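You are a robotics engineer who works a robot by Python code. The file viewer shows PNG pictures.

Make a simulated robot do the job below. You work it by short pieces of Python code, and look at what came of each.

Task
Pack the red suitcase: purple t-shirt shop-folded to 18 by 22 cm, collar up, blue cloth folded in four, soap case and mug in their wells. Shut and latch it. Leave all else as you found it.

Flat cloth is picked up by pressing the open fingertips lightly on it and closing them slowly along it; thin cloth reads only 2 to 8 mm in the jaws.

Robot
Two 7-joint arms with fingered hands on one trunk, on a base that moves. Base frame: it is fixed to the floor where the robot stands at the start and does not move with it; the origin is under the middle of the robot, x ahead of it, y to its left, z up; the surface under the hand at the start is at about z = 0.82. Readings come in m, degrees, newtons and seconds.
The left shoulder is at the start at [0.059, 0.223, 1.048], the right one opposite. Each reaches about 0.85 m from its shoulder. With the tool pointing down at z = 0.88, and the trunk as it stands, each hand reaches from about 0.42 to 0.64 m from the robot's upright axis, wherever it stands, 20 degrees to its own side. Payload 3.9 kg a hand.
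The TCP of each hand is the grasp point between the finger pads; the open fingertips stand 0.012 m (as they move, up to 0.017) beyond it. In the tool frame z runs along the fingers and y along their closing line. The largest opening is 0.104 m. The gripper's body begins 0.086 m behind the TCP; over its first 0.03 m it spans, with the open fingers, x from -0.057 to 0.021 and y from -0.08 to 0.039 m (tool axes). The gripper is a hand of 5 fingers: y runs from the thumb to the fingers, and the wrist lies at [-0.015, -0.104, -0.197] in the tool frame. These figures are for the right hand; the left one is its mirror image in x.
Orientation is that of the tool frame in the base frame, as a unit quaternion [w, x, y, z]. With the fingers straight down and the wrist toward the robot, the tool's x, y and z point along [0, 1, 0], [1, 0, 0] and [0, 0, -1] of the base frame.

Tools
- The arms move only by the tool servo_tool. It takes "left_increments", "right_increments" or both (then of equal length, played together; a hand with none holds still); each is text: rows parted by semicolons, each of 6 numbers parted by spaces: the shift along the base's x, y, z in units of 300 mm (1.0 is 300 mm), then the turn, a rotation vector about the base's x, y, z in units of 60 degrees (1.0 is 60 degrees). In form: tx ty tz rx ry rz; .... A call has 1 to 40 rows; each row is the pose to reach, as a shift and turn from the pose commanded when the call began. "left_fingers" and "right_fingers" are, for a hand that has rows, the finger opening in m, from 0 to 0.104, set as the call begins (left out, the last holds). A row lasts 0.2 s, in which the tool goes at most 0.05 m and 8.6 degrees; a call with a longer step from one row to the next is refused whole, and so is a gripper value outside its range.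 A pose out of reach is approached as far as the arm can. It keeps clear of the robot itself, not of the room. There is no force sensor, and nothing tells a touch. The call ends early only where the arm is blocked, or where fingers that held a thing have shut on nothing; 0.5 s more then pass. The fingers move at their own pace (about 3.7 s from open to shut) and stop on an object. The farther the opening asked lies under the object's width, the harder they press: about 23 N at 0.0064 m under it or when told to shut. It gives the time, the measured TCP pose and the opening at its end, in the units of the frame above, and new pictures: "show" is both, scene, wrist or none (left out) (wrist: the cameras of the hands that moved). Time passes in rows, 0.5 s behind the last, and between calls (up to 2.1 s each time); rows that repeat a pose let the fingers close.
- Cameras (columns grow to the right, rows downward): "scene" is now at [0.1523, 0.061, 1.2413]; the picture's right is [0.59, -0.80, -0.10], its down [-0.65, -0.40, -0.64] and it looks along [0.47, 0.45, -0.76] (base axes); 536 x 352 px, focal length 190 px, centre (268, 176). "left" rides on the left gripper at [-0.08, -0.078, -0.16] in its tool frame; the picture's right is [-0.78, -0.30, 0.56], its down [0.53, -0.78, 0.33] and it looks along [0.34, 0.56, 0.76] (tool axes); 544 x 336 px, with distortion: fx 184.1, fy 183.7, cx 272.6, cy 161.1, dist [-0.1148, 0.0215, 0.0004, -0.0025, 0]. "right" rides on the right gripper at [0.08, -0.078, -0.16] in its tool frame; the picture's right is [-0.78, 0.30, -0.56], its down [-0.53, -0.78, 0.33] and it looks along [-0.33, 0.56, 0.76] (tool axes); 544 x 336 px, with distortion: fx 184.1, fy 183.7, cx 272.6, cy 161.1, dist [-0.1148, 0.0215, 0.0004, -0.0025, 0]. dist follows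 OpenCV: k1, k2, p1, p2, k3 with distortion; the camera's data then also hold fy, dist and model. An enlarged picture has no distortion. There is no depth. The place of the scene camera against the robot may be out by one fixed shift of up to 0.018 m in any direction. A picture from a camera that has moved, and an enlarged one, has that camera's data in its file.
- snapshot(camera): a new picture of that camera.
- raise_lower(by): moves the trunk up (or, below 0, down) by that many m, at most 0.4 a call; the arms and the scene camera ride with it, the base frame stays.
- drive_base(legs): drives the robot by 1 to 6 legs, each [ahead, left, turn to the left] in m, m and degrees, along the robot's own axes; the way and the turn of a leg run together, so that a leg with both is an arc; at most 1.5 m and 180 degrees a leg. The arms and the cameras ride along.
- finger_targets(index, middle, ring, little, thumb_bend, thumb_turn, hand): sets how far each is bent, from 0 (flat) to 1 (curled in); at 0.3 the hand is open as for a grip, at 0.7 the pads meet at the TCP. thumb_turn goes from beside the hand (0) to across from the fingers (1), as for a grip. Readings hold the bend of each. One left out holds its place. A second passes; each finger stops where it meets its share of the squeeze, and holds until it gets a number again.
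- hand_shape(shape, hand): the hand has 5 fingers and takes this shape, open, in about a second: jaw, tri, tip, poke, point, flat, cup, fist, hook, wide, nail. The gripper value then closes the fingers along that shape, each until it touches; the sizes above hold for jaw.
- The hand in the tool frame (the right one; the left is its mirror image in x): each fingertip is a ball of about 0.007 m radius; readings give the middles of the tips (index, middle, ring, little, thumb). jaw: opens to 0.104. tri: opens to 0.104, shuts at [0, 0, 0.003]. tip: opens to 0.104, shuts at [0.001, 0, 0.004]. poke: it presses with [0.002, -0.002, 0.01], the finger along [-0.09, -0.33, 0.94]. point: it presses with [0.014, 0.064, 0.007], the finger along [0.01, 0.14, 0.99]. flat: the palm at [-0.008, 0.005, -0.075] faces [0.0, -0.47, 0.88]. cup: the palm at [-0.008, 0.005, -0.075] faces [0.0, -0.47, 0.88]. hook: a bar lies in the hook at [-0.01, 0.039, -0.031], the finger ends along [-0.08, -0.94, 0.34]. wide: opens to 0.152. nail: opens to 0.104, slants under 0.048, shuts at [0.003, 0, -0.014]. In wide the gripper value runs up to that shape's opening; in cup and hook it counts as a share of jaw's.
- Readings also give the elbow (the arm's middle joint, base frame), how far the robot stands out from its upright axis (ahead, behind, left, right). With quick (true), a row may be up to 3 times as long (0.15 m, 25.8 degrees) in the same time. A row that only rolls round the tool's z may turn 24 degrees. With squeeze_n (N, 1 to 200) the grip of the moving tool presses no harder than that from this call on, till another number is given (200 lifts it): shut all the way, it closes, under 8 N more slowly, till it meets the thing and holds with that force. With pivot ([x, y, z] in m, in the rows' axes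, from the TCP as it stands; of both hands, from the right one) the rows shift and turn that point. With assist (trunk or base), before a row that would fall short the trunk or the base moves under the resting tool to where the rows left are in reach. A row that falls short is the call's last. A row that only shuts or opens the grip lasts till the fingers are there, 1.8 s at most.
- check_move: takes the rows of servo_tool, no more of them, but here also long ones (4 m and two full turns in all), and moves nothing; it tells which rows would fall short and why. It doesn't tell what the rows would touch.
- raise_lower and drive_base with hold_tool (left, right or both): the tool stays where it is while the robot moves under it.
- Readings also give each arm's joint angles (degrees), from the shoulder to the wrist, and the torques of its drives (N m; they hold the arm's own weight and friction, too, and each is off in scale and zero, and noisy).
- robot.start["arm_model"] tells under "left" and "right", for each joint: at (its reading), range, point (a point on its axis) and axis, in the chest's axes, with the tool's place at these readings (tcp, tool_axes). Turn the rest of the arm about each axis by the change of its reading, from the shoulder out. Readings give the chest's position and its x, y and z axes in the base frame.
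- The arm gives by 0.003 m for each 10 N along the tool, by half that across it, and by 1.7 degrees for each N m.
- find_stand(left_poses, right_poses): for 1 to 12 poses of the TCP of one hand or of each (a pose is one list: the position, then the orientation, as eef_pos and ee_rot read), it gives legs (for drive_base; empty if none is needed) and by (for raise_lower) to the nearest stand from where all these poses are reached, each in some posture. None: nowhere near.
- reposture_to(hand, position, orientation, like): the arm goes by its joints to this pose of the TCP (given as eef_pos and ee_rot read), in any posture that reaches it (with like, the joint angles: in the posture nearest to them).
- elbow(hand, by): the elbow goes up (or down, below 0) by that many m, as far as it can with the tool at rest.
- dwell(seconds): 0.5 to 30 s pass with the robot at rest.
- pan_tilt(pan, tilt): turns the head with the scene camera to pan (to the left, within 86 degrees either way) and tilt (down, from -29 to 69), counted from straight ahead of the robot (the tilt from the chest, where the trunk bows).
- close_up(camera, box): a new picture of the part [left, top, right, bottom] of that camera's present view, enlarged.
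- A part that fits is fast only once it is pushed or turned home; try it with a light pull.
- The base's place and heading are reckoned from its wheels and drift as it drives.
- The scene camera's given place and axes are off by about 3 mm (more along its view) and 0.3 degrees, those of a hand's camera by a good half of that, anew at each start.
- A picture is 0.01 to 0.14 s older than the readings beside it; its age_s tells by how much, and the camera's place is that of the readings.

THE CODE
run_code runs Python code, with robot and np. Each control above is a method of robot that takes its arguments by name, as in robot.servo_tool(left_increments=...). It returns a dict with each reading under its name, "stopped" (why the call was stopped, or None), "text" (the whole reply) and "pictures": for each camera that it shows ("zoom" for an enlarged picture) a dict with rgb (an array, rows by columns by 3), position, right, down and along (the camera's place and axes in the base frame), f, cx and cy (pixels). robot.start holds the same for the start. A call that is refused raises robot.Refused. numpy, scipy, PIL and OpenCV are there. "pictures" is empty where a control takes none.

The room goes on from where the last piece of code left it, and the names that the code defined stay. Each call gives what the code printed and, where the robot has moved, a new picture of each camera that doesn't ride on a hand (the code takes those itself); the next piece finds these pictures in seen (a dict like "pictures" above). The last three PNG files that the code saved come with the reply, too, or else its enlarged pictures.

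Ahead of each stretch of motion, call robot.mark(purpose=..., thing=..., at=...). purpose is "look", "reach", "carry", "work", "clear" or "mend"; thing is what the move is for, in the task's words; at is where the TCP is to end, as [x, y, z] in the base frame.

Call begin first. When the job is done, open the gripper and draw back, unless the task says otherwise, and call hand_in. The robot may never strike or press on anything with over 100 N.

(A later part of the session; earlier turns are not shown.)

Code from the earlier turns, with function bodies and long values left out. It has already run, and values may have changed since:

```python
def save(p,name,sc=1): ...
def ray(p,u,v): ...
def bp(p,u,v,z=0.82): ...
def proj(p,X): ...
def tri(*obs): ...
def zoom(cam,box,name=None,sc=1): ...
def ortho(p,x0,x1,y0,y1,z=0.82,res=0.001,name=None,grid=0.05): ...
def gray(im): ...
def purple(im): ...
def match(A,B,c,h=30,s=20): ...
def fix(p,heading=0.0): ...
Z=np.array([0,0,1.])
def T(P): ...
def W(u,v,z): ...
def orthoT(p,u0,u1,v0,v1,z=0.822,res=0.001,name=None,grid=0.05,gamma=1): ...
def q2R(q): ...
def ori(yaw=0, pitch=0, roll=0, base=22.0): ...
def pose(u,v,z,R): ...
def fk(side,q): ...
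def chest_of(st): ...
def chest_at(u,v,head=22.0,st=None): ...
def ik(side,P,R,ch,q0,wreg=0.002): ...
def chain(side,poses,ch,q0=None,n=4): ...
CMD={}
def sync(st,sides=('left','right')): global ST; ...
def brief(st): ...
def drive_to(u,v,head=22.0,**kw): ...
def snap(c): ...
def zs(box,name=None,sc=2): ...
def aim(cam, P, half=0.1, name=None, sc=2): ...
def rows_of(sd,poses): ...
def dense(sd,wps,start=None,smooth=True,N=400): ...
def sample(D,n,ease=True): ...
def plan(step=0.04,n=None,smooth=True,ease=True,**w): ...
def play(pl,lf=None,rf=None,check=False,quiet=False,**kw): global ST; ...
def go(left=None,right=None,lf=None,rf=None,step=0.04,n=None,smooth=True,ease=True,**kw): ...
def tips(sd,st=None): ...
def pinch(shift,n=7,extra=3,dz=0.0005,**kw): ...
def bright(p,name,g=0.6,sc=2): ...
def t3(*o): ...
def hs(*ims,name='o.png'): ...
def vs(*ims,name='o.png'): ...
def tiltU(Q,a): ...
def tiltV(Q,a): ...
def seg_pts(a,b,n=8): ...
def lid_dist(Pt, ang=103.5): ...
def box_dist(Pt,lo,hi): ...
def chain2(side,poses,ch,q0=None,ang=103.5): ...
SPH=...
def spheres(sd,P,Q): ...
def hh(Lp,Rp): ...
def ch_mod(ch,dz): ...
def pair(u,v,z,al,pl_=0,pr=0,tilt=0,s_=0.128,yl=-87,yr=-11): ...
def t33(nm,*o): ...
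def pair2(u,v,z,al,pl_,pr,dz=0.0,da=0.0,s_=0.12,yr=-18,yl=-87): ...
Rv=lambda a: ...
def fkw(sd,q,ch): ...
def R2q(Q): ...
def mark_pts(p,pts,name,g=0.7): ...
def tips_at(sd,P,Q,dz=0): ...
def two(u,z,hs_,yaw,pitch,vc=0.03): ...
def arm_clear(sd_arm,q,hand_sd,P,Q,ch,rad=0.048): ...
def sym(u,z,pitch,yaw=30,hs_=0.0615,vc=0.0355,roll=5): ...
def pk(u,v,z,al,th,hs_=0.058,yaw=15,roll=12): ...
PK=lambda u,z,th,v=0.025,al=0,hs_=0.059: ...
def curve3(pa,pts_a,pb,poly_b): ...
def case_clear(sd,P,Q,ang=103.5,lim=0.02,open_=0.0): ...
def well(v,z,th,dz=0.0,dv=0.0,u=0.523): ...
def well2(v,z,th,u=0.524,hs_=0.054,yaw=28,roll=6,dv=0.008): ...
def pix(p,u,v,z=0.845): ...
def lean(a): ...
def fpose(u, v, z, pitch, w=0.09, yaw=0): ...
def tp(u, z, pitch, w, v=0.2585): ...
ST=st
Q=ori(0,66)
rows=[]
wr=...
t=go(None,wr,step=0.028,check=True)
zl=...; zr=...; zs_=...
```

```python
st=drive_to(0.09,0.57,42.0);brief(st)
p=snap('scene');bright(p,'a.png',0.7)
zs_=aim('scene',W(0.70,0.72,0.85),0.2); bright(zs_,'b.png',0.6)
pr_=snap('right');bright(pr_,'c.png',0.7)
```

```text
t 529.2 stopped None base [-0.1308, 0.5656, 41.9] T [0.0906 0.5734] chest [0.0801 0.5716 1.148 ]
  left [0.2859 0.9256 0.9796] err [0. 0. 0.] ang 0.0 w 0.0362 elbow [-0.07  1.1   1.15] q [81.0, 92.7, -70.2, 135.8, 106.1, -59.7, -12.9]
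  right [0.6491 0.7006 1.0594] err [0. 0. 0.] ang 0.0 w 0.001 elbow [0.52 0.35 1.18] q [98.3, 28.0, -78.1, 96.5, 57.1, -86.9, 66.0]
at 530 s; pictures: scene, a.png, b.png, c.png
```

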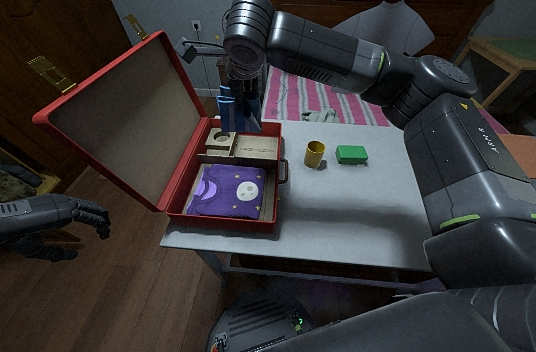

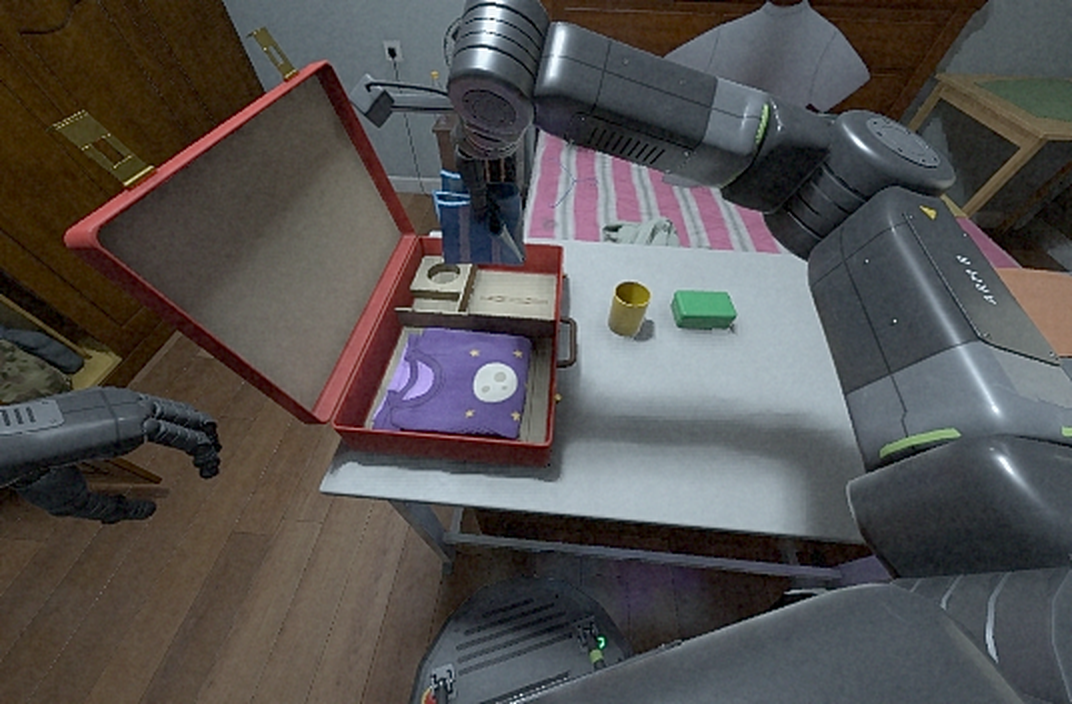

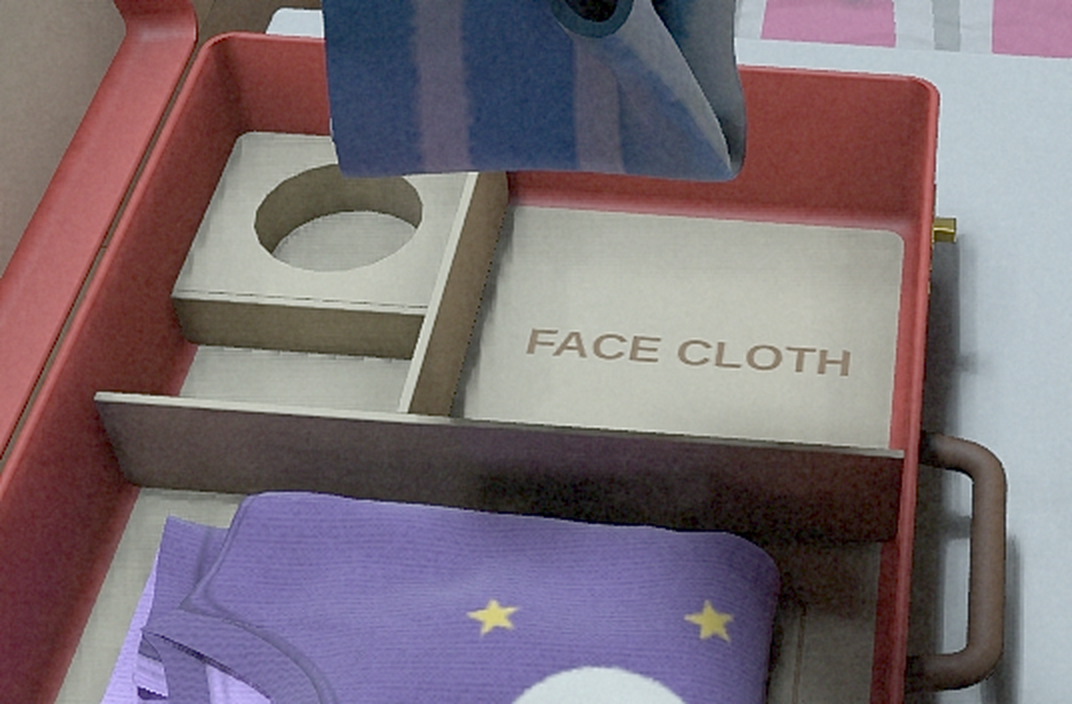

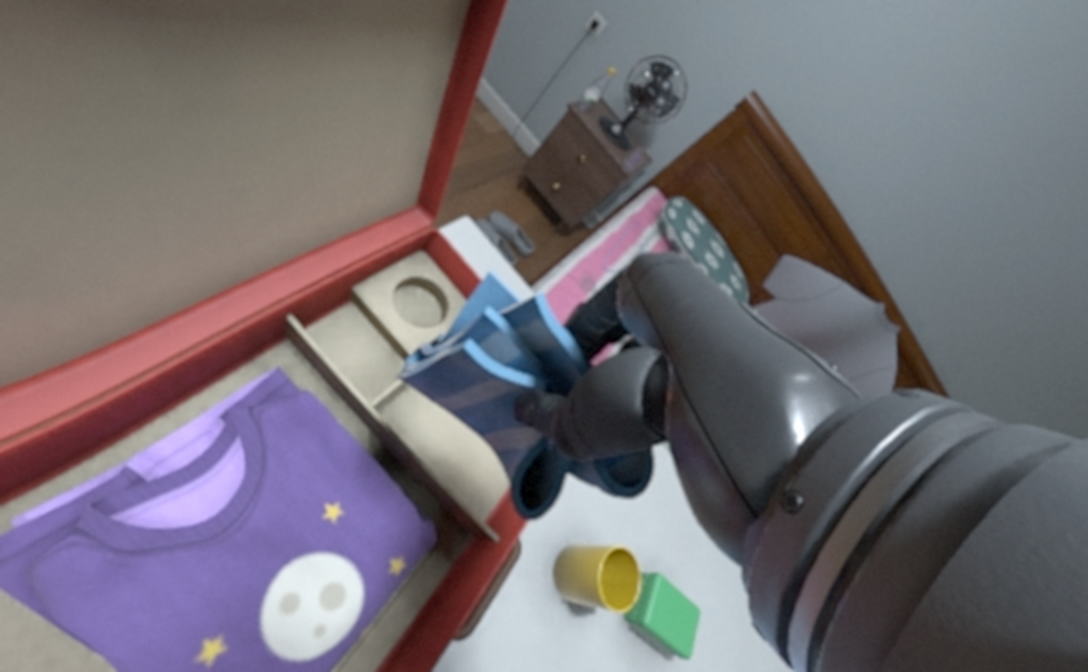

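```python
ZS_case=zs_
ZR_case=aim('right',W(0.70,0.79,0.85),0.13); bright(ZR_case,'a.png',0.6)
ZR_obj=aim('right',W(0.71,0.40,0.86),0.17); bright(ZR_obj,'b.png',0.6)
ZS_obj=aim('scene',W(0.71,0.39,0.86),0.14); bright(ZS_obj,'c.png',0.6)
PR_wide=pr_
print(T(ZS_case['position']),T(ZR_case['position']))
```

```text
[0.2023 0.5847 1.3355] [0.5364 0.7439 1.213 ]
at 530 s; pictures: a.png, b.png, c.png
```

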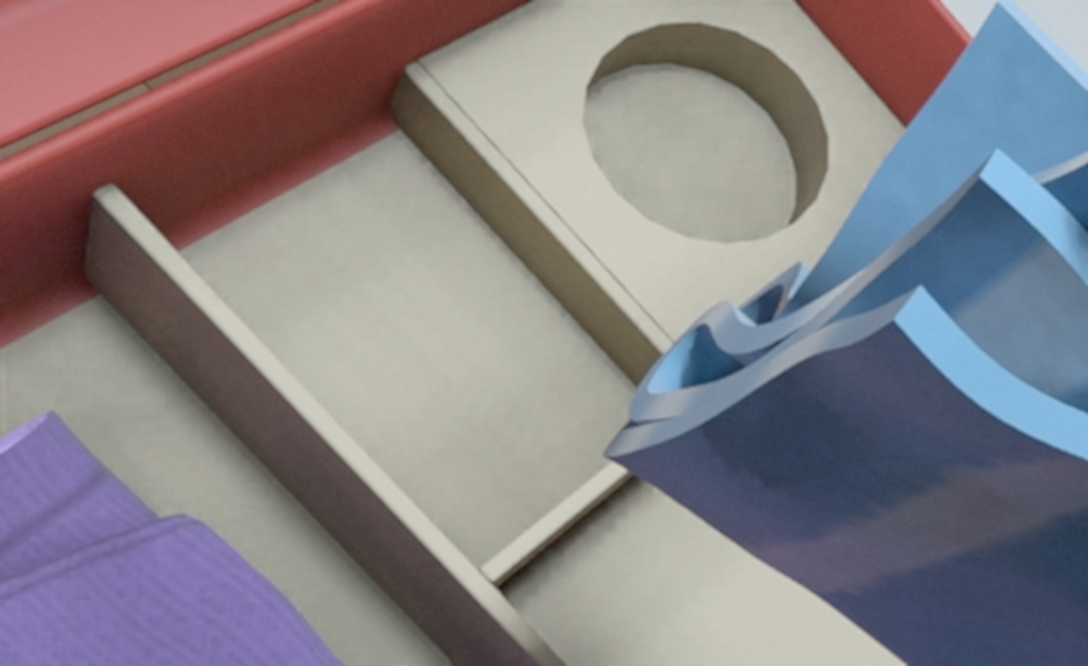

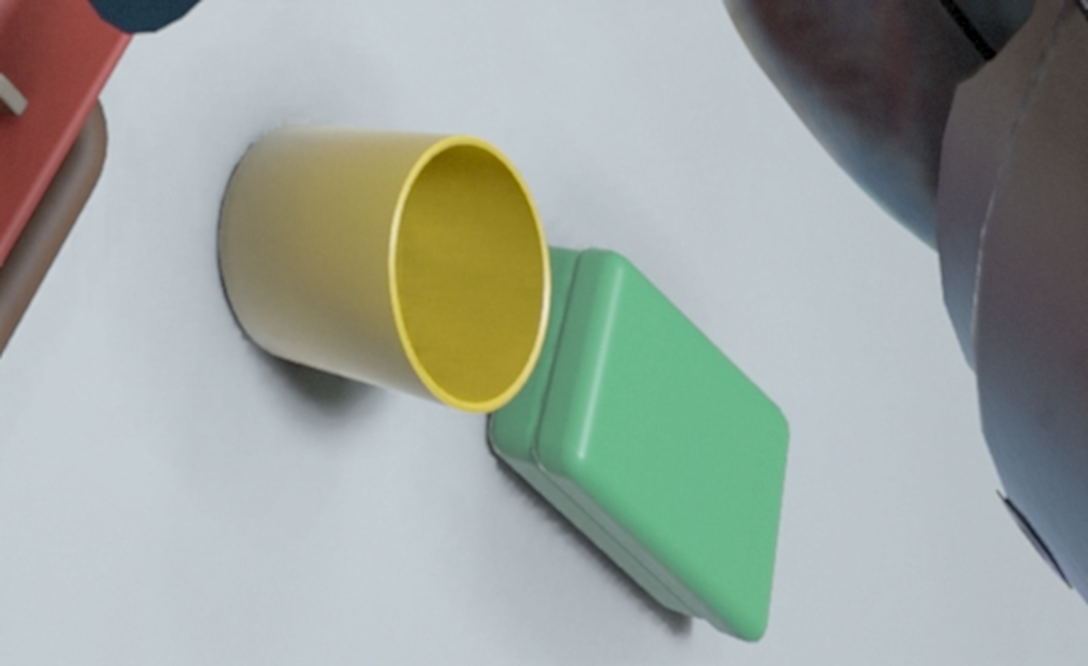

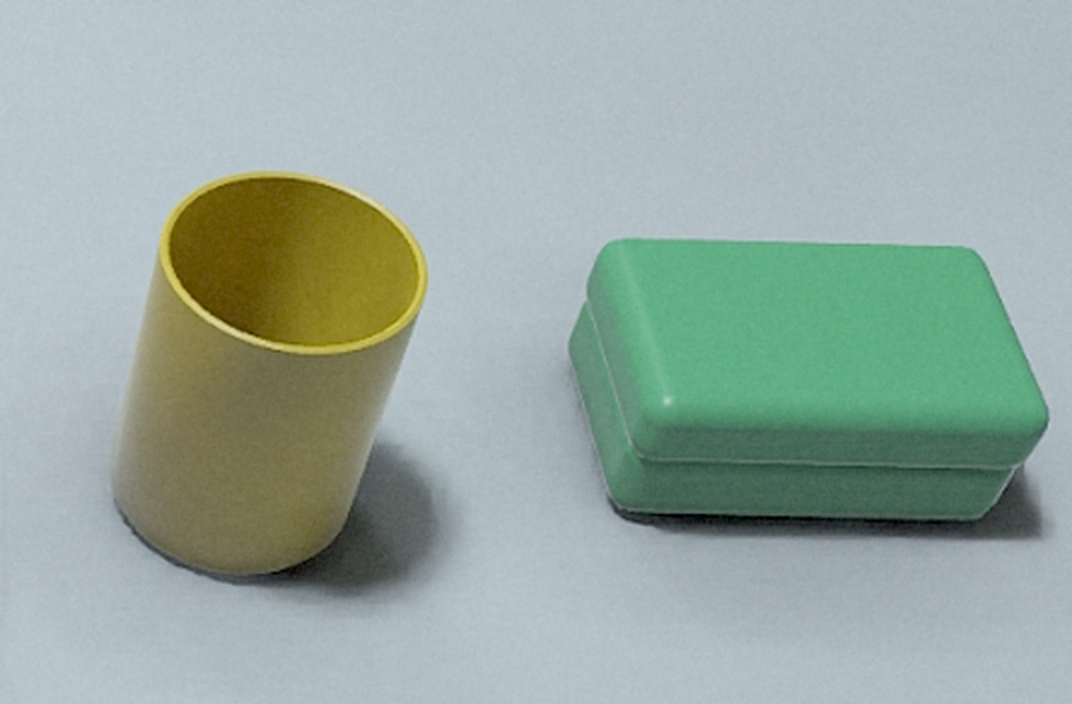

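```python
S_,R_=ZS_case,ZR_case
print('div left end near');t3((S_,95,398),(R_,95,196))
print('div left end far');t3((S_,99,392),(R_,113,184))
print('div2 at div, left');t3((S_,399,410),(R_,481,568))
print('div2 at div, right');t3((S_,410,411),(R_,497,584))
print('block near-left top');t3((S_,172,295),(R_,405,69))
print('block near-left floor');t3((S_,197,346),(R_,400,132))
print('shirt well floor corner');t3((S_,140,487),(R_,101,295))
print('shirt corner');t3((S_,168,517),(R_,51,411))
for zz_ in (0.878,):
  for nm,x,y in [('div right end',902,453),('div2 far top L',467,175),('div2 far top R',478,173)]: print(nm,T(bp(S_,x/2,y/2,zz_)))
for nm,x,y in [('floor far right',903,233),('floor far left',514,208),('floor near right',889,447),('floor near left',454,417)]: print(nm,T(bp(S_,x/2,y/2,0.825)))
for nm,x,y in [('rim far right outer',936,80),('rim far left outer',215,33),('rim right in',897,660),('rim right out',906,660)]: print(nm,T(bp(S_,x/2,y/2,0.903)))
orthoT(S_,0.60,0.84,0.56,0.90,z=0.826,res=0.0004,name='a.png',grid=0.02,gamma=0.7)
orthoT(PR_wide,0.60,0.84,0.56,0.90,z=0.826,res=0.0004,name='b.png',grid=0.02,gamma=0.7)
```

```text
div left end near
[0.6367 0.8575 0.8751] [0.0021 0.0021]
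div left end far
[0.6411 0.8583 0.8735] [0.0023 0.0023]
div2 at div, left
[0.6426 0.7554 0.8735] [0.0025 0.0025]
div2 at div, right
[0.6425 0.7512 0.8737] [0.0021 0.0021]
block near-left top
[0.7109 0.8586 0.8545] [0.0022 0.0022]
block near-left floor
[0.7109 0.8543 0.8293] [0.0014 0.0014]
shirt well floor corner
[0.6373 0.8535 0.8303] [0.0018 0.0018]
shirt corner
[0.6134 0.8337 0.8433] [0.0025 0.0025]
div right end [0.6378 0.583  0.878 ]
div2 far top L [0.7633 0.7537 0.878 ]
div2 far top R [0.765  0.7498 0.878 ]
floor far right [0.8117 0.5895 0.825 ]
floor far left [0.8095 0.7499 0.825 ]
floor near right [0.6908 0.5878 0.825 ]
floor near left [0.6889 0.7499 0.825 ]
rim far right outer [0.8073 0.5815 0.903 ]
rim far left outer [0.8054 0.8562 0.903 ]
rim right in [0.5329 0.5798 0.903 ]
rim right out [0.5332 0.5773 0.903 ]
at 530 s; pictures: a.png, b.png
```

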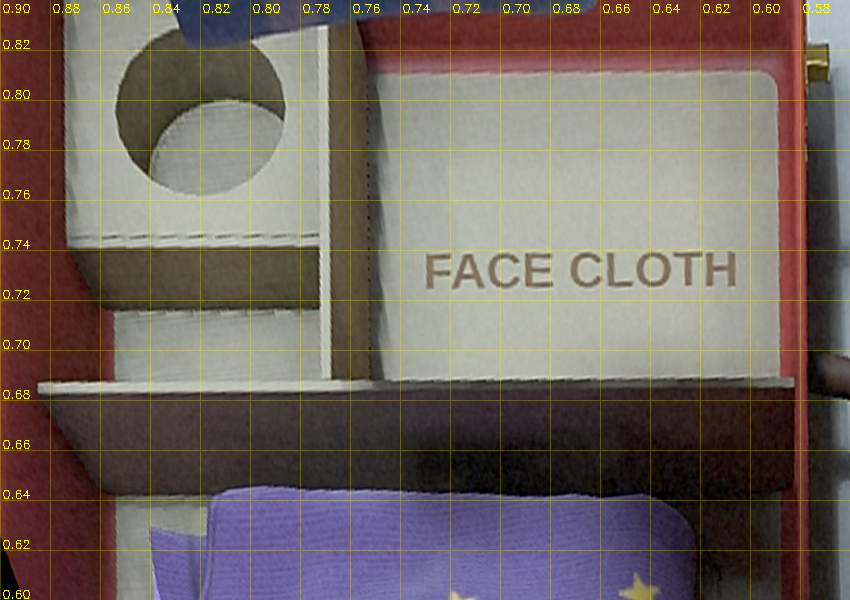

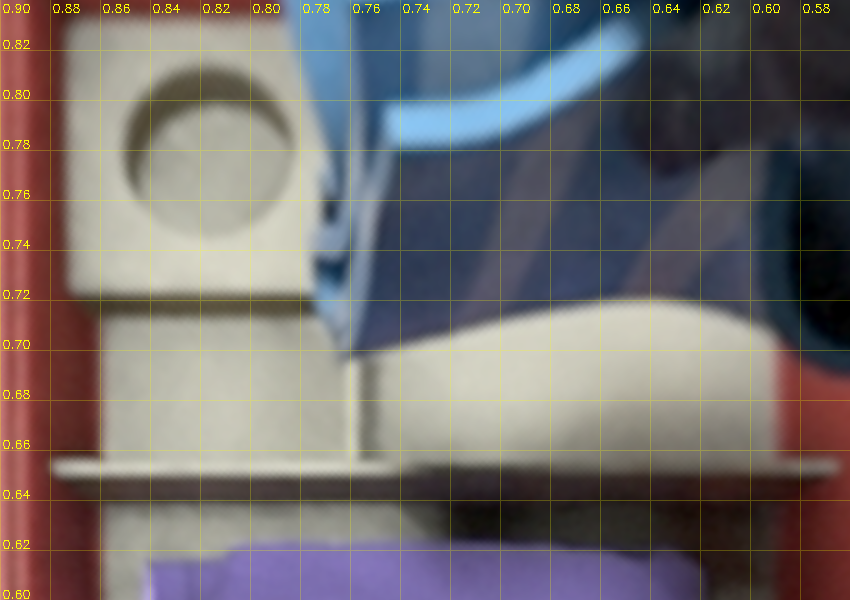

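```python
print('fold bottom-left');X=t3((S_,340,177),(R_,607,455));P,Q=CMD['right'];print(Q.inv().apply(X-P), T(X)-T(P))
WALLS={'near': ([0.402, 0.583, 0.82], [0.407, 0.864, 0.903]), 'far': ([0.806, 0.583, 0.82], [0.812, 0.864, 0.903]), 'front': ([0.402, 0.580, 0.82], [0.81, 0.588, 0.903]), 'back': ([0.402, 0.858, 0.82], [0.81, 0.866, 0.903]), 'div': ([0.636, 0.586, 0.82], [0.642, 0.864, 0.876]), 'div2': ([0.64, 0.751, 0.82], [0.81, 0.757, 0.876])}
wr=[(W(0.72,0.685,1.045),ori(10,5)),(W(0.775,0.672,1.0),ori(2,5)),(W(0.783,0.670,0.955),ori(0,5))]
for w in wr+[(W(0.762,0.675,0.915),ori(0,5)),(W(0.735,0.675,0.89),ori(0,8)),(W(0.703,0.675,0.858),ori(0,8))]: print(T(w[0]),case_clear('right',*w,open_=0.03))
t=go(None,wr,step=0.025,check=True)
if 'every row' in t:
    robot.mark(purpose='carry',thing='blue cloth',at=list(map(float,W(0.703,0.675,0.858))))
    st=go(None,wr,step=0.025)
    print(ST['right_bend'])
    st=robot.finger_targets(hand='right',ring=0.5,little=0.45);ST=st;brief(st);print(ST['right_bend']);print(tips('right'))
    P=CMD['right'][0]
    zr=aim('right',P-0.03*Z,0.12); bright(zr,'a.png',0.6)
    zs_=aim('scene',P-0.05*Z,0.14); bright(zs_,'b.png',0.6)
```

```text
fold bottom-left
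[0.6329 0.7536 0.9796] [0.0013 0.0013]
[ 0.0552 -0.0036  0.0799] [-0.0162  0.0529 -0.0798]
[0.72  0.685 1.045] {}
[0.775 0.672 1.   ] {}
[0.783 0.67  0.955] {}
[0.762 0.675 0.915] {'far': (0.012, 1)}
[0.735 0.675 0.89 ] {}
[0.703 0.675 0.858] {'div': (-0.001, 6)}
every row is in reach
t 532.3 stopped None base [-0.1308, 0.5657, 41.9] T [0.0906 0.5735] chest [0.0802 0.5711 1.1482]
  left [0.2862 0.9253 0.9798] err [ 0.2032 -0.2978  0.2   ] ang 0.0 w 0.0362 elbow [-0.07  1.1   1.15] q [81.0, 92.7, -70.3, 135.7, 106.0, -59.7, -13.0]
  right [0.7825 0.6692 0.9553] err [-0.5325 -0.788   0.3   ] ang 0.1 w 0.001 elbow [0.52 0.38 1.13] q [89.6, 21.9, -83.5, 68.5, 45.7, -77.1, 70.1]
[0.68, 0.69, 0.72, 0.71, 0.69, 1.0]
t 533.6 stopped None base [-0.1308, 0.5657, 41.9] T [0.0906 0.5735] chest [0.0802 0.5711 1.1482]
  left [0.2862 0.9253 0.9798] err [ 0.2032 -0.2978  0.2   ] ang 0.0 w 0.0362 elbow [-0.07  1.1   1.15] q [81.0, 92.7, -70.3, 135.7, 106.0, -59.7, -13.0]
  right [0.7825 0.6693 0.9555] err [-0.4951 -0.6953  0.5   ] ang 0.1 w 0.0054 elbow [0.52 0.38 1.13] q [89.6, 21.9, -83.5, 68.5, 45.7, -77.1, 70.1]
[0.68, 0.69, 0.54, 0.47, 0.69, 1.0]
[[0.7917 0.6698 0.952 ]
 [0.7902 0.6585 0.9522]
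 [0.81   0.6421 0.9572]
 [0.8211 0.6275 0.9714]
 [0.7715 0.6684 0.9516]]
at 534 s; pictures: scene, a.png, b.png
```

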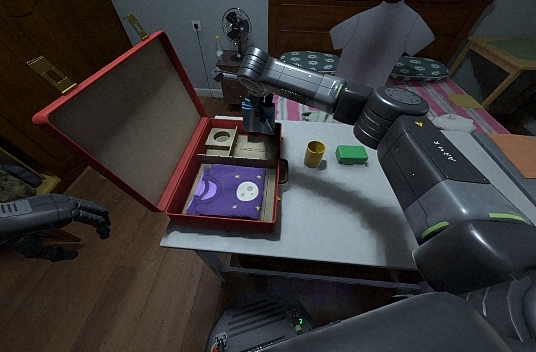

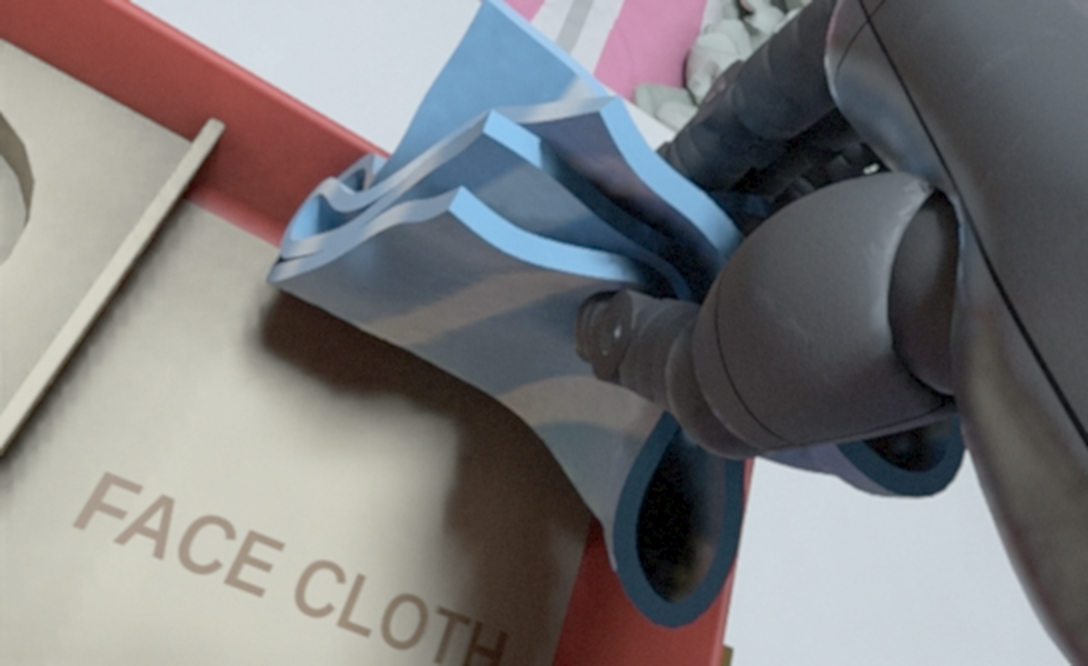

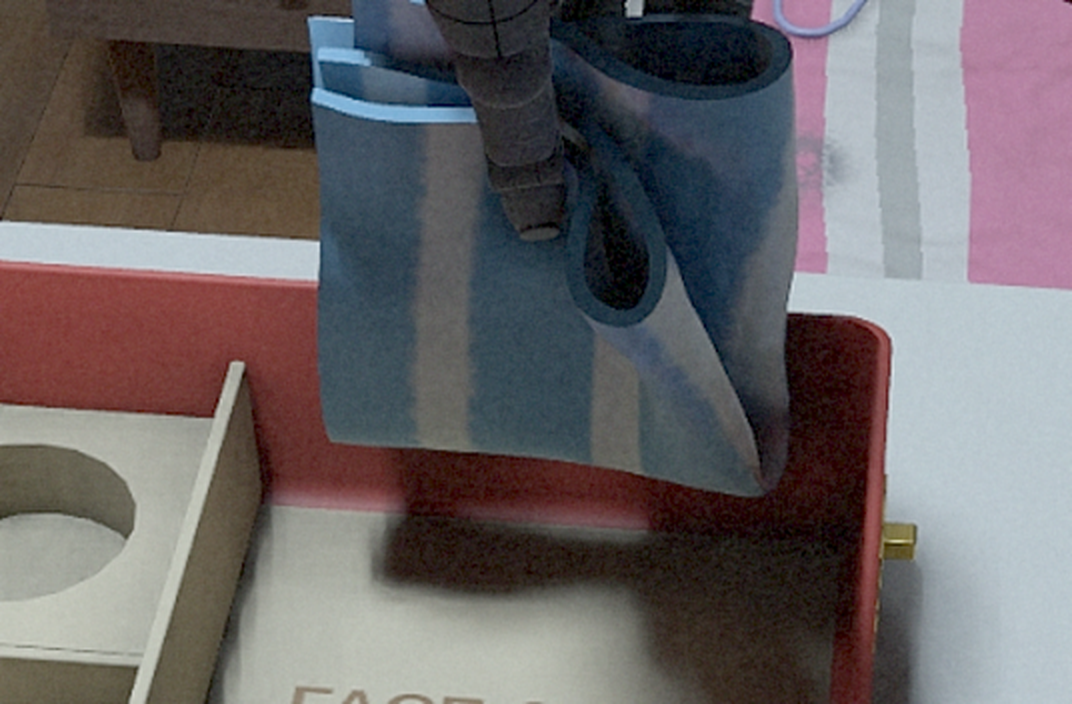

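```python
print('TCP',T(CMD['right'][0]))
print('bottom tube apex');t3((zr,668,622),(zs_,620,322))
print('fold left');t3((zr,268,280),(zs_,329,441))
print('bottom corner left');t3((zr,455,198),(zs_,314,93))
print('top tube apex');t3((zr,945,485),(zs_,780,70))
curve3(zs_,[(418,447),(470,451),(592,463),(640,473),(700,486)],zr,[(268,280),(362,330),(400,345),(500,403),(545,440),(580,490),(610,540)])
```

```text
TCP [0.783 0.67  0.955]
bottom tube apex
[0.7258 0.6417 0.9561] [0.0004 0.0004]
fold left
[0.7785 0.7243 0.8748] [0.0011 0.0011]
bottom corner left
[0.7648 0.7166 0.9827] [0.0018 0.0018]
top tube apex
[0.7598 0.6115 0.996 ] [0.004 0.004]
(418, 447) [0.777 0.7   0.877] 0.0001
(470, 451) [0.778 0.686 0.876] 0.0001
(592, 463) [0.776 0.654 0.876] 0.0
(640, 473) [0.773 0.641 0.877] 0.0001
(700, 486) [0.76  0.625 0.884] 0.0
at 534 s; pictures: none, as the robot has not moved
```

```python
wr=[(W(0.791,0.664,0.932),ori(0,2)),(W(0.787,0.663,0.921),ori(0,0)),(W(0.769,0.664,0.911),ori(0,0)),(W(0.751,0.668,0.893),ori(0,2)),(W(0.736,0.673,0.875),ori(0,5))]
t=go(None,wr,step=0.011,check=True)
if 'every row' in t:
    st=go(None,wr,step=0.011)
    P=CMD['right'][0]
    zr=aim('right',P-0.02*Z,0.13); bright(zr,'a.png',0.6)
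    zs_=aim('scene',W(0.73,0.675,0.86),0.14); bright(zs_,'b.png',0.6)
```

```text
every row is in reach
t 536.4 stopped None base [-0.1308, 0.5657, 41.9] T [0.0906 0.5735] chest [0.0802 0.5711 1.1474]
  left [0.2861 0.9251 0.9799] err [ 0.1283 -0.4833  0.3   ] ang 0.0 w 0.0362 elbow [-0.07  1.1   1.15] q [81.1, 92.7, -70.1, 135.8, 106.1, -59.8, -12.9]
  right [0.7354 0.6726 0.8764] err [-0.5949 -0.4124  1.4   ] ang 0.2 w 0.0054 elbow [0.52 0.37 1.09] q [82.5, 24.2, -87.4, 79.1, 39.0, -77.0, 81.4]
at 536 s; pictures: scene, a.png, b.png
```

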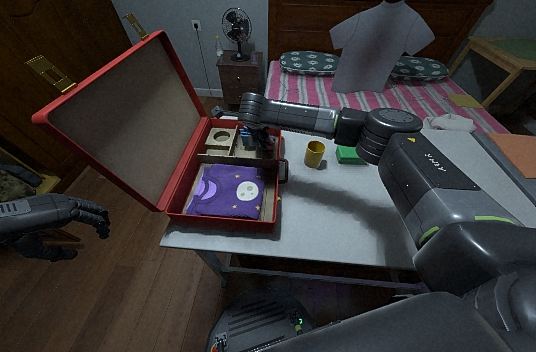

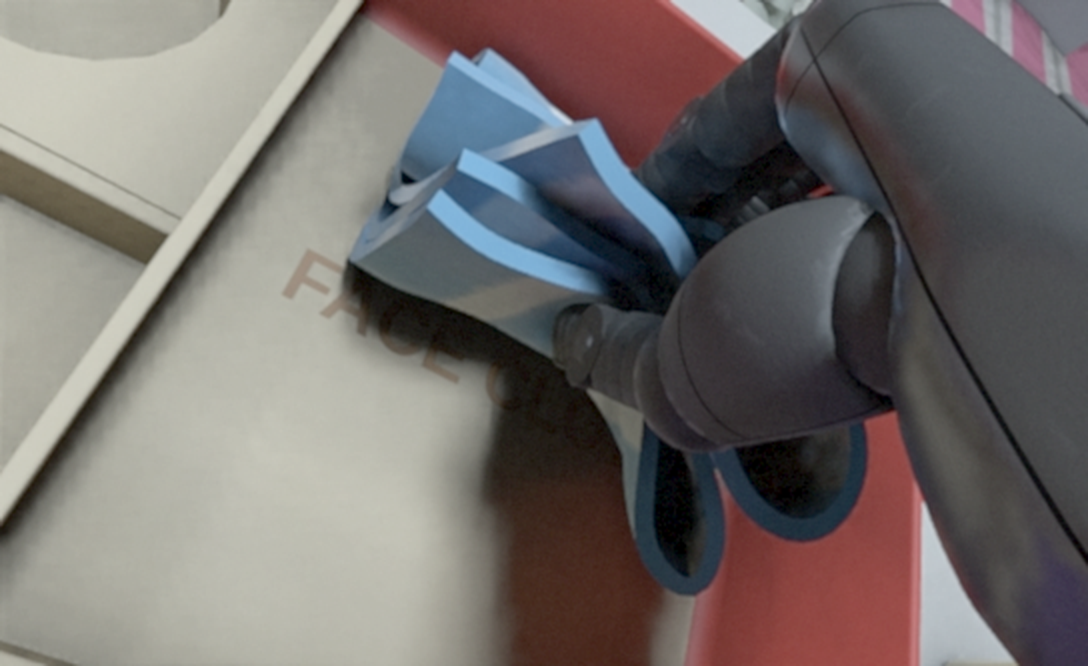

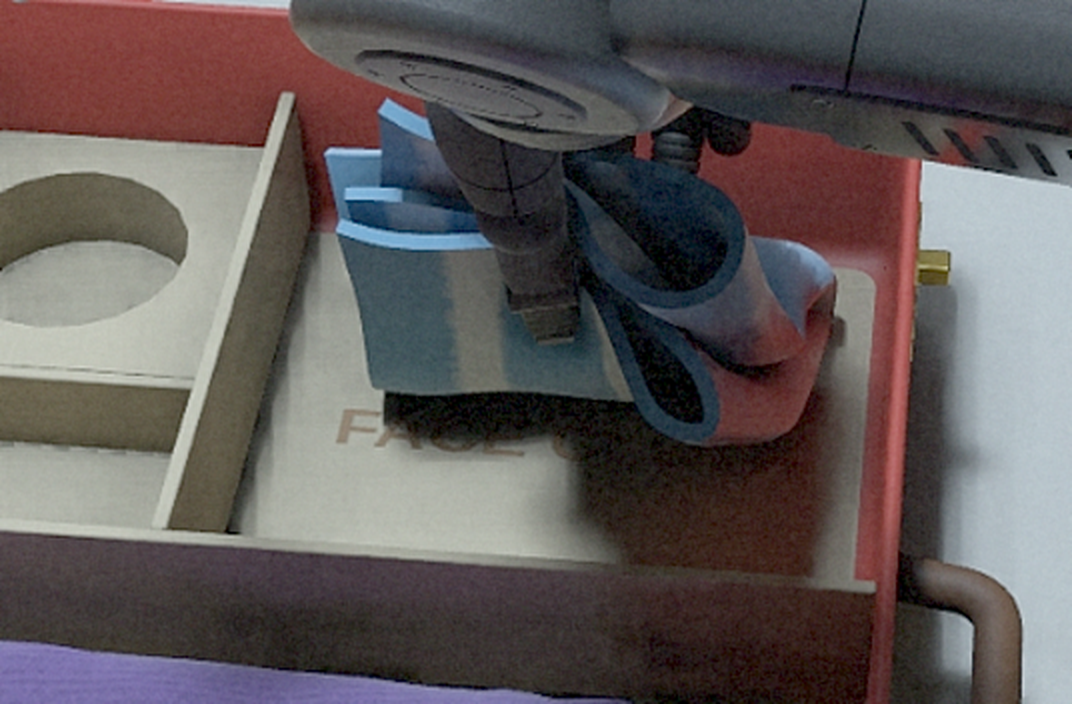

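```python
print(SPH)
for u,z_ in [(0.725,0.865),(0.72,0.87),(0.718,0.875),(0.715,0.88)]:
    for pt in (10,18,25,32):
        print(u,z_,pt,case_clear('right',W(u,0.679,z_),ori(0,pt),open_=0.03))
print('fold right',T(bp(zs_,815/2,255/2,0.838)),'fold left',T(bp(zr,487/2,50/2,0.845)), 'left bend',T(bp(zr,348/2,262/2,0.835)))
```

```text
[[ 0.     0.    -0.005  0.016]
 [-0.03   0.012 -0.01   0.018]
 [-0.015  0.03  -0.04   0.022]
 [-0.04   0.028 -0.045  0.016]
 [ 0.     0.022 -0.08   0.024]
 [-0.035  0.022 -0.08   0.024]
 [ 0.    -0.04  -0.035  0.015]
 [ 0.    -0.055 -0.07   0.022]
 [ 0.    -0.01  -0.105  0.026]
 [-0.033 -0.01  -0.105  0.026]
 [-0.015 -0.045 -0.125  0.038]
 [-0.015 -0.075 -0.16   0.042]
 [-0.015 -0.104 -0.197  0.058]
 [ 0.08  -0.078 -0.16   0.026]
 [ 0.045 -0.082 -0.168  0.014]]
0.725 0.865 10 {'div': (0.019, 6)}
0.725 0.865 18 {'div': (0.013, 6)}
0.725 0.865 25 {'div': (0.007, 7)}
0.725 0.865 32 {'div': (-0.003, 7)}
0.72 0.87 10 {'div': (0.017, 6)}
0.72 0.87 18 {'div': (0.01, 6)}
0.72 0.87 25 {'div': (0.006, 6)}
0.72 0.87 32 {'div': (0.002, 7)}
0.718 0.875 10 {'div': (0.019, 6)}
0.718 0.875 18 {'div': (0.012, 6)}
0.718 0.875 25 {'div': (0.006, 6)}
0.718 0.875 32 {'div': (0.003, 6)}
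0.715 0.88 10 {}
0.715 0.88 18 {'div': (0.013, 6)}
0.715 0.88 25 {'div': (0.007, 6)}
0.715 0.88 32 {'div': (0.002, 6)}
fold right [0.8019 0.6064 0.838 ] fold left [0.8063 0.7172 0.845 ] left bend [0.7309 0.7219 0.835 ]
at 536 s; pictures: none, as the robot has not moved
```

```python
wr=[(W(0.727,0.677,0.868),ori(0,12)),(W(0.719,0.680,0.866),ori(0,22))]
st=go(None,wr,n=5,quiet=True)
P,Q=CMD['right']
robot.mark(purpose='clear',thing='blue cloth',at=list(map(float,W(0.675,0.68,0.93))))
st=play({'right':[(P+0.008*Z*min(1,(i+1)/5),Q) for i in range(6)]},rf=0.04)
print(tips('right'))
zr=aim('right',P-0.02*Z,0.13); bright(zr,'a.png',0.6)
zs_=aim('scene',W(0.73,0.675,0.86),0.14); bright(zs_,'b.png',0.6)
for w in [(W(0.708,0.68,0.886),ori(0,22)),(W(0.692,0.68,0.903),ori(0,20)),(W(0.672,0.68,0.925),ori(0,15))]: print(case_clear('right',*w,open_=0.04))
```

```text
t 540.1 stopped None base [-0.1308, 0.5657, 41.9] T [0.0906 0.5735] chest [0.0798 0.5711 1.1481]
  left [0.2859 0.925  0.98  ] err [-0.0019 -0.5385  0.4   ] ang 0.0 w 0.0362 elbow [-0.07  1.1   1.15] q [81.0, 92.7, -70.2, 135.8, 106.0, -59.7, -12.9]
  right [0.719  0.6794 0.8746] err [-0.0238 -0.5589  0.6   ] ang 0.2 w 0.0406 elbow [0.51 0.37 1.07] q [79.9, 24.5, -93.8, 89.9, 17.9, -82.7, 96.8]
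[[0.7466 0.6849 0.8811]
 [0.7454 0.6688 0.8808]
 [0.7441 0.6514 0.8834]
 [0.7412 0.6368 0.8962]
 [0.6946 0.6796 0.8609]]
{'div': (0.01, 6)}
{}
{}
at 540 s; pictures: scene, a.png, b.png
```

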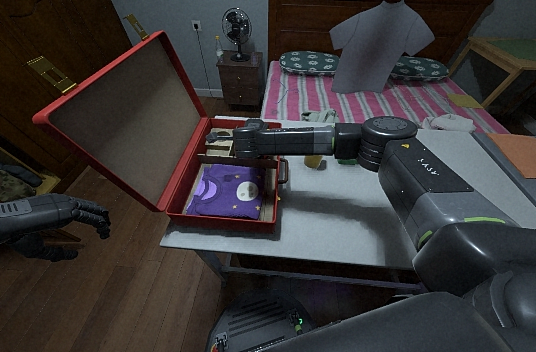

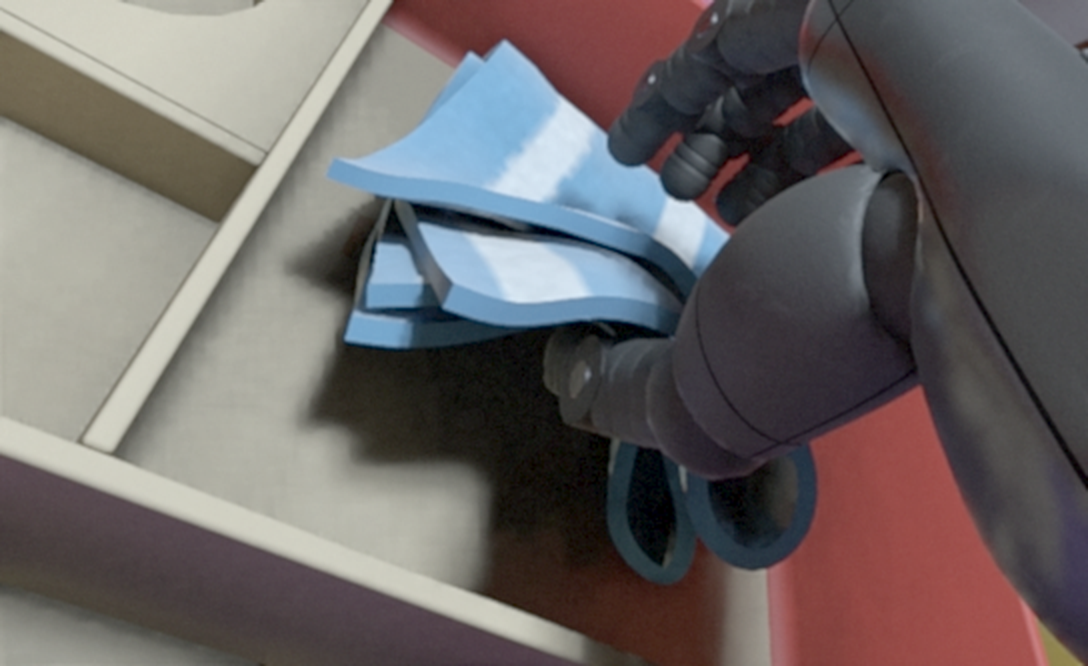

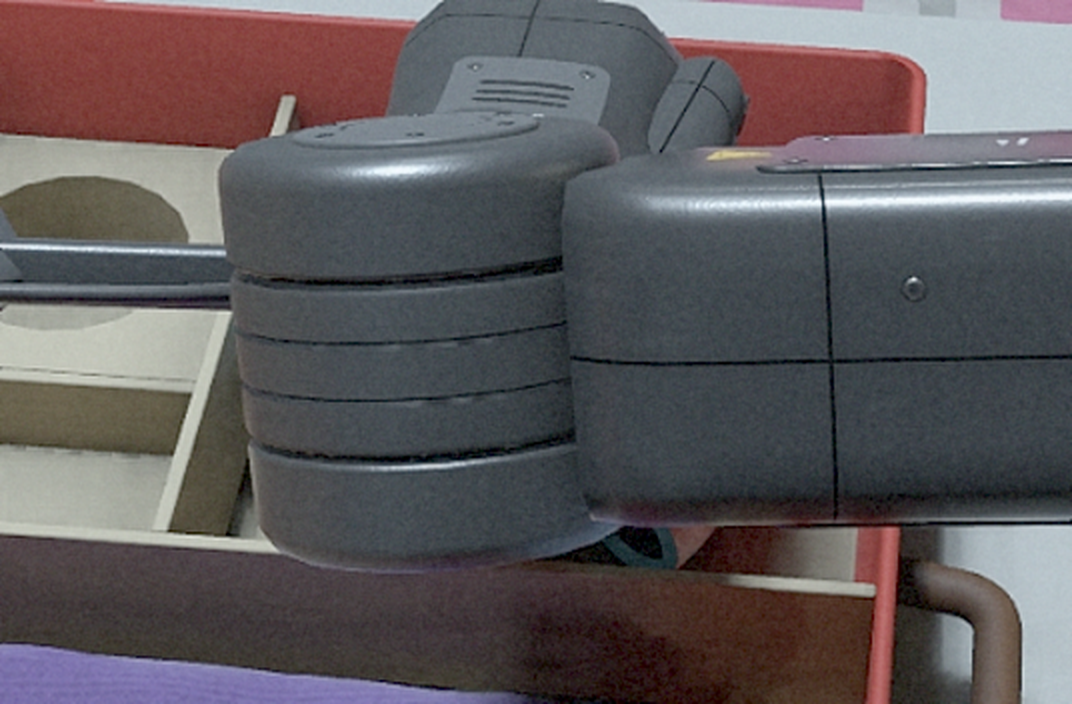

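```python
wr=[(W(0.707,0.68,0.885),ori(0,22)),(W(0.690,0.68,0.903),ori(0,20)),(W(0.672,0.68,0.925),ori(0,14)),(W(0.675,0.665,0.965),ori(0,0))]
st=go(None,wr,step=0.015)
zr=aim('right',W(0.73,0.675,0.84),0.13); bright(zr,'a.png',0.6)
pr_=snap('right');orthoT(pr_,0.62,0.83,0.57,0.78,z=0.835,res=0.0004,name='b.png',grid=0.02,gamma=0.7)
zs_=aim('scene',W(0.73,0.675,0.86),0.14); bright(zs_,'c.png',0.6)
```

```text
t 542.8 stopped None base [-0.1308, 0.5657, 41.9] T [0.0906 0.5735] chest [0.0799 0.5709 1.1483]
  left [0.286  0.9249 0.9801] err [ 0.0534 -0.6687  0.5   ] ang 0.2 w 0.0362 elbow [-0.07  1.1   1.15] q [81.0, 92.7, -70.3, 135.8, 106.0, -59.7, -13.0]
  right [0.675  0.6645 0.9658] err [-0.0113 -0.4665  0.8   ] ang 0.4 w 0.0406 elbow [0.52 0.35 1.13] q [88.9, 27.6, -80.7, 92.6, 49.1, -92.4, 81.5]
at 543 s; pictures: scene, a.png, b.png, c.png
```

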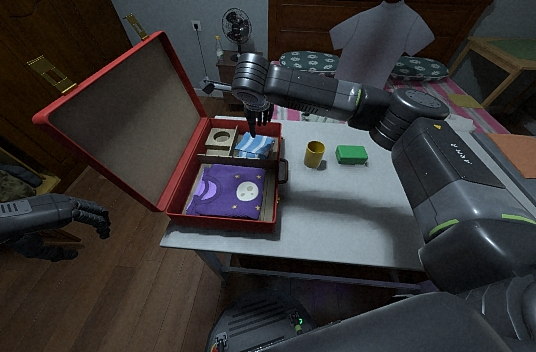

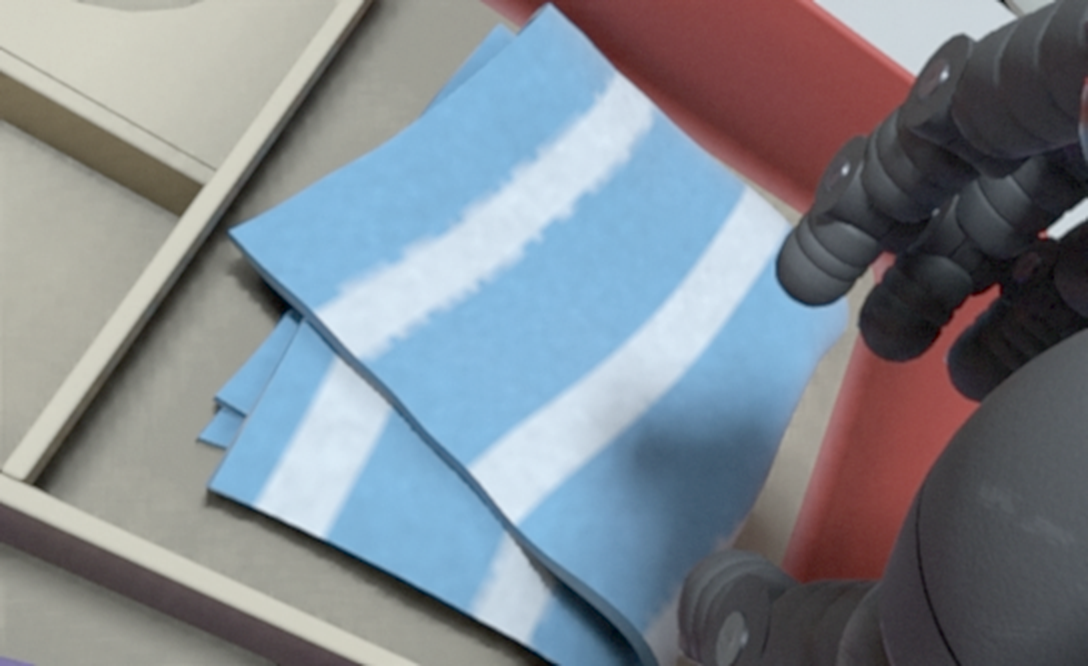

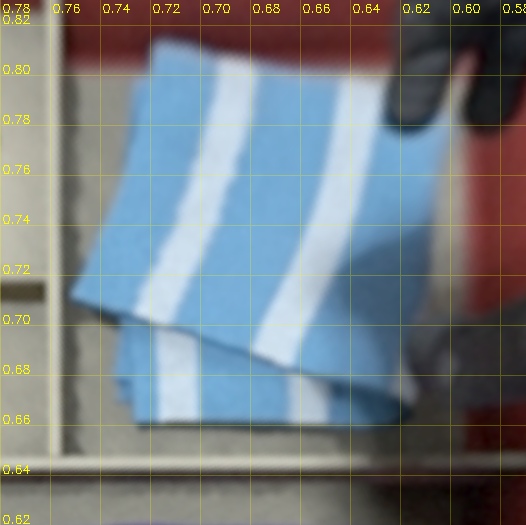

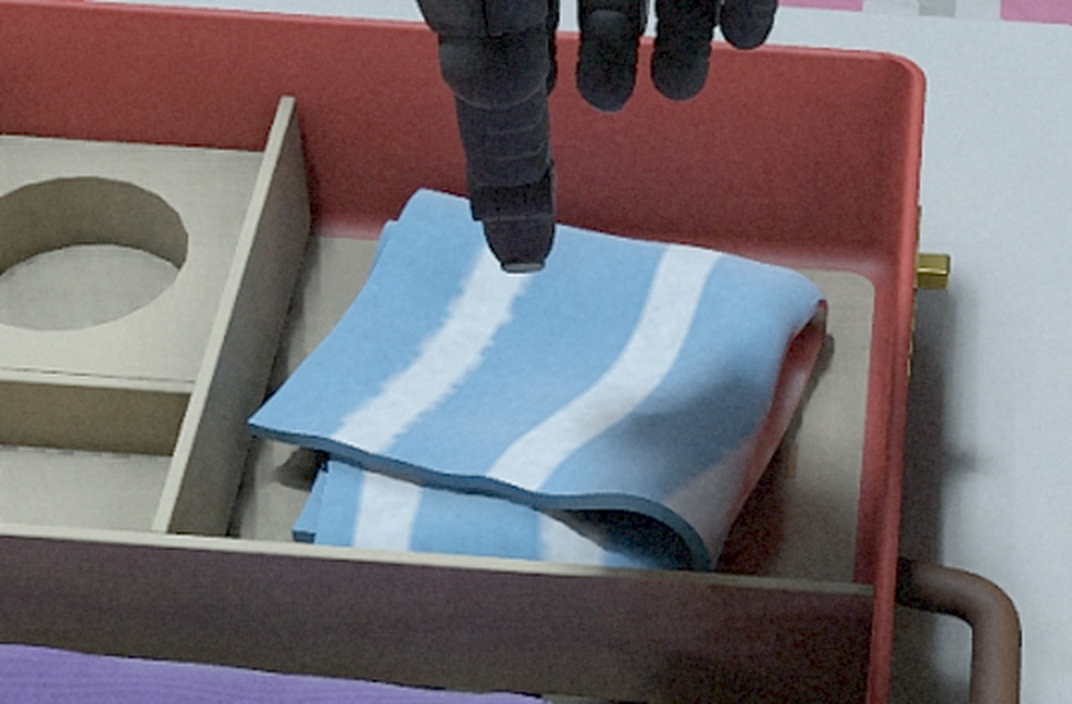

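```python
print('outer corner');t3((zr,229,233),(zs_,249,423))
print('bottom corner');t3((zr,197,440),(zs_,293,537))
print('apex top-left');t3((zr,551,4),(zs_,420,189))
print('stripe L');t3((zr,312,310),(zs_,335,437));t3((zr,365,362),(zs_,392,452))
print('stripe R');t3((zr,468,468),(zs_,488,476));t3((zr,515,522),(zs_,540,492))
print('inner top corner',T(bp(zr,208/2,488/2,0.838)))
curve3(zs_,[(600,494),(650,500),(690,525)],zr,[(515,522),(560,560),(610,605),(650,655)])
print('hidden edge of inner');t3((zr,335,357),(zs_,363,470))
```

```text
outer corner
[0.7062 0.7482 0.8493] [0.002 0.002]
bottom corner
[0.6663 0.7301 0.8494] [0.0031 0.0031]
apex top-left
[0.7996 0.7172 0.8539] [0.0008 0.0008]
stripe L
[0.6998 0.7251 0.8521] [0.0029 0.0029]
[0.6957 0.71   0.852 ] [0.0032 0.0032]
stripe R
[0.6833 0.6822 0.8589] [0.0022 0.0022]
[0.6773 0.6682 0.8605] [0.0023 0.0023]
inner top corner [0.6602 0.7256 0.838 ]
(600, 494) [0.666 0.65  0.875] 0.0
(650, 500) [0.66  0.638 0.879] 0.0008
(690, 525) [0.664 0.63  0.865] 0.0027
hidden edge of inner
[0.6945 0.7165 0.847 ] [0.0019 0.0019]
at 543 s; pictures: none, as the robot has not moved
```

```python
w1=[fpose(0.735,0.700,0.905,-6,0.04),fpose(0.754,0.714,0.865,-10,0.04),fpose(0.754,0.714,0.8475,-10,0.04)]
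w2=[fpose(0.720,0.706,0.8470,-12,0.04)]
for w in w1+w2: print(T(w[0]),case_clear('right',*w,open_=0.04))
robot.mark(purpose='mend',thing='blue cloth',at=list(map(float,w2[-1][0])))
st=go(None,w1,n=8)
print(tips('right'))
zr0=aim('right',W(0.73,0.70,0.84),0.11); bright(zr0,'a.png',0.6)
st=go(None,w2,n=6)
print(tips('right'))
zr=aim('right',W(0.72,0.70,0.84),0.11); bright(zr,'b.png',0.6)
pr_=snap('right');orthoT(pr_,0.62,0.83,0.57,0.78,z=0.838,res=0.0004,name='c.png',grid=0.02,gamma=0.7)
```

```text
[0.7086 0.7025 0.9118] {}
[0.7281 0.7165 0.8736] {'far': (0.006, 2), 'div2': (0.019, 0)}
[0.7281 0.7165 0.8561] {'far': (0.006, 2), 'div2': (0.018, 0)}
[0.6944 0.7085 0.8565] {'div': (0.012, 6)}
t 544.9 stopped None base [-0.1308, 0.5657, 41.9] T [0.0906 0.5735] chest [0.0801 0.5714 1.1477]
  left [0.2861 0.925  0.98  ] err [ 0.1836 -0.6134  0.4   ] ang 0.2 w 0.0362 elbow [-0.07  1.1   1.15] q [81.1, 92.7, -70.1, 135.8, 106.0, -59.8, -12.8]
  right [0.728 0.716 0.857] err [-0.0699 -0.4896  0.8723] ang 0.0 w 0.0406 elbow [0.51 0.43 1.08] q [81.9, 12.6, -82.0, 57.4, 52.8, -77.0, 67.7]
[[0.7549 0.7215 0.8479]
 [0.7538 0.7054 0.8483]
 [0.7562 0.6874 0.8511]
 [0.7585 0.6735 0.8636]
 [0.7001 0.7161 0.8583]]
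t 546.7 stopped None base [-0.1308, 0.5657, 41.9] T [0.0906 0.5735] chest [0.0802 0.5714 1.1476]
  left [0.2862 0.9252 0.9799] err [ 0.2585 -0.428   0.3   ] ang 0.0 w 0.0362 elbow [-0.07  1.1   1.15] q [81.1, 92.7, -70.1, 135.8, 106.0, -59.8, -12.8]
  right [0.6947 0.7074 0.8571] err [ 0.2508 -1.1202  0.5738] ang 0.4 w 0.04 elbow [0.51 0.41 1.08] q [80.8, 16.5, -81.5, 67.8, 52.7, -81.7, 72.4]
[[0.7204 0.7135 0.8479]
 [0.7212 0.6965 0.8483]
 [0.7227 0.6788 0.8505]
 [0.7253 0.6649 0.863 ]
 [0.6668 0.7075 0.8592]]
at 547 s; pictures: scene, a.png, b.png, c.png
```

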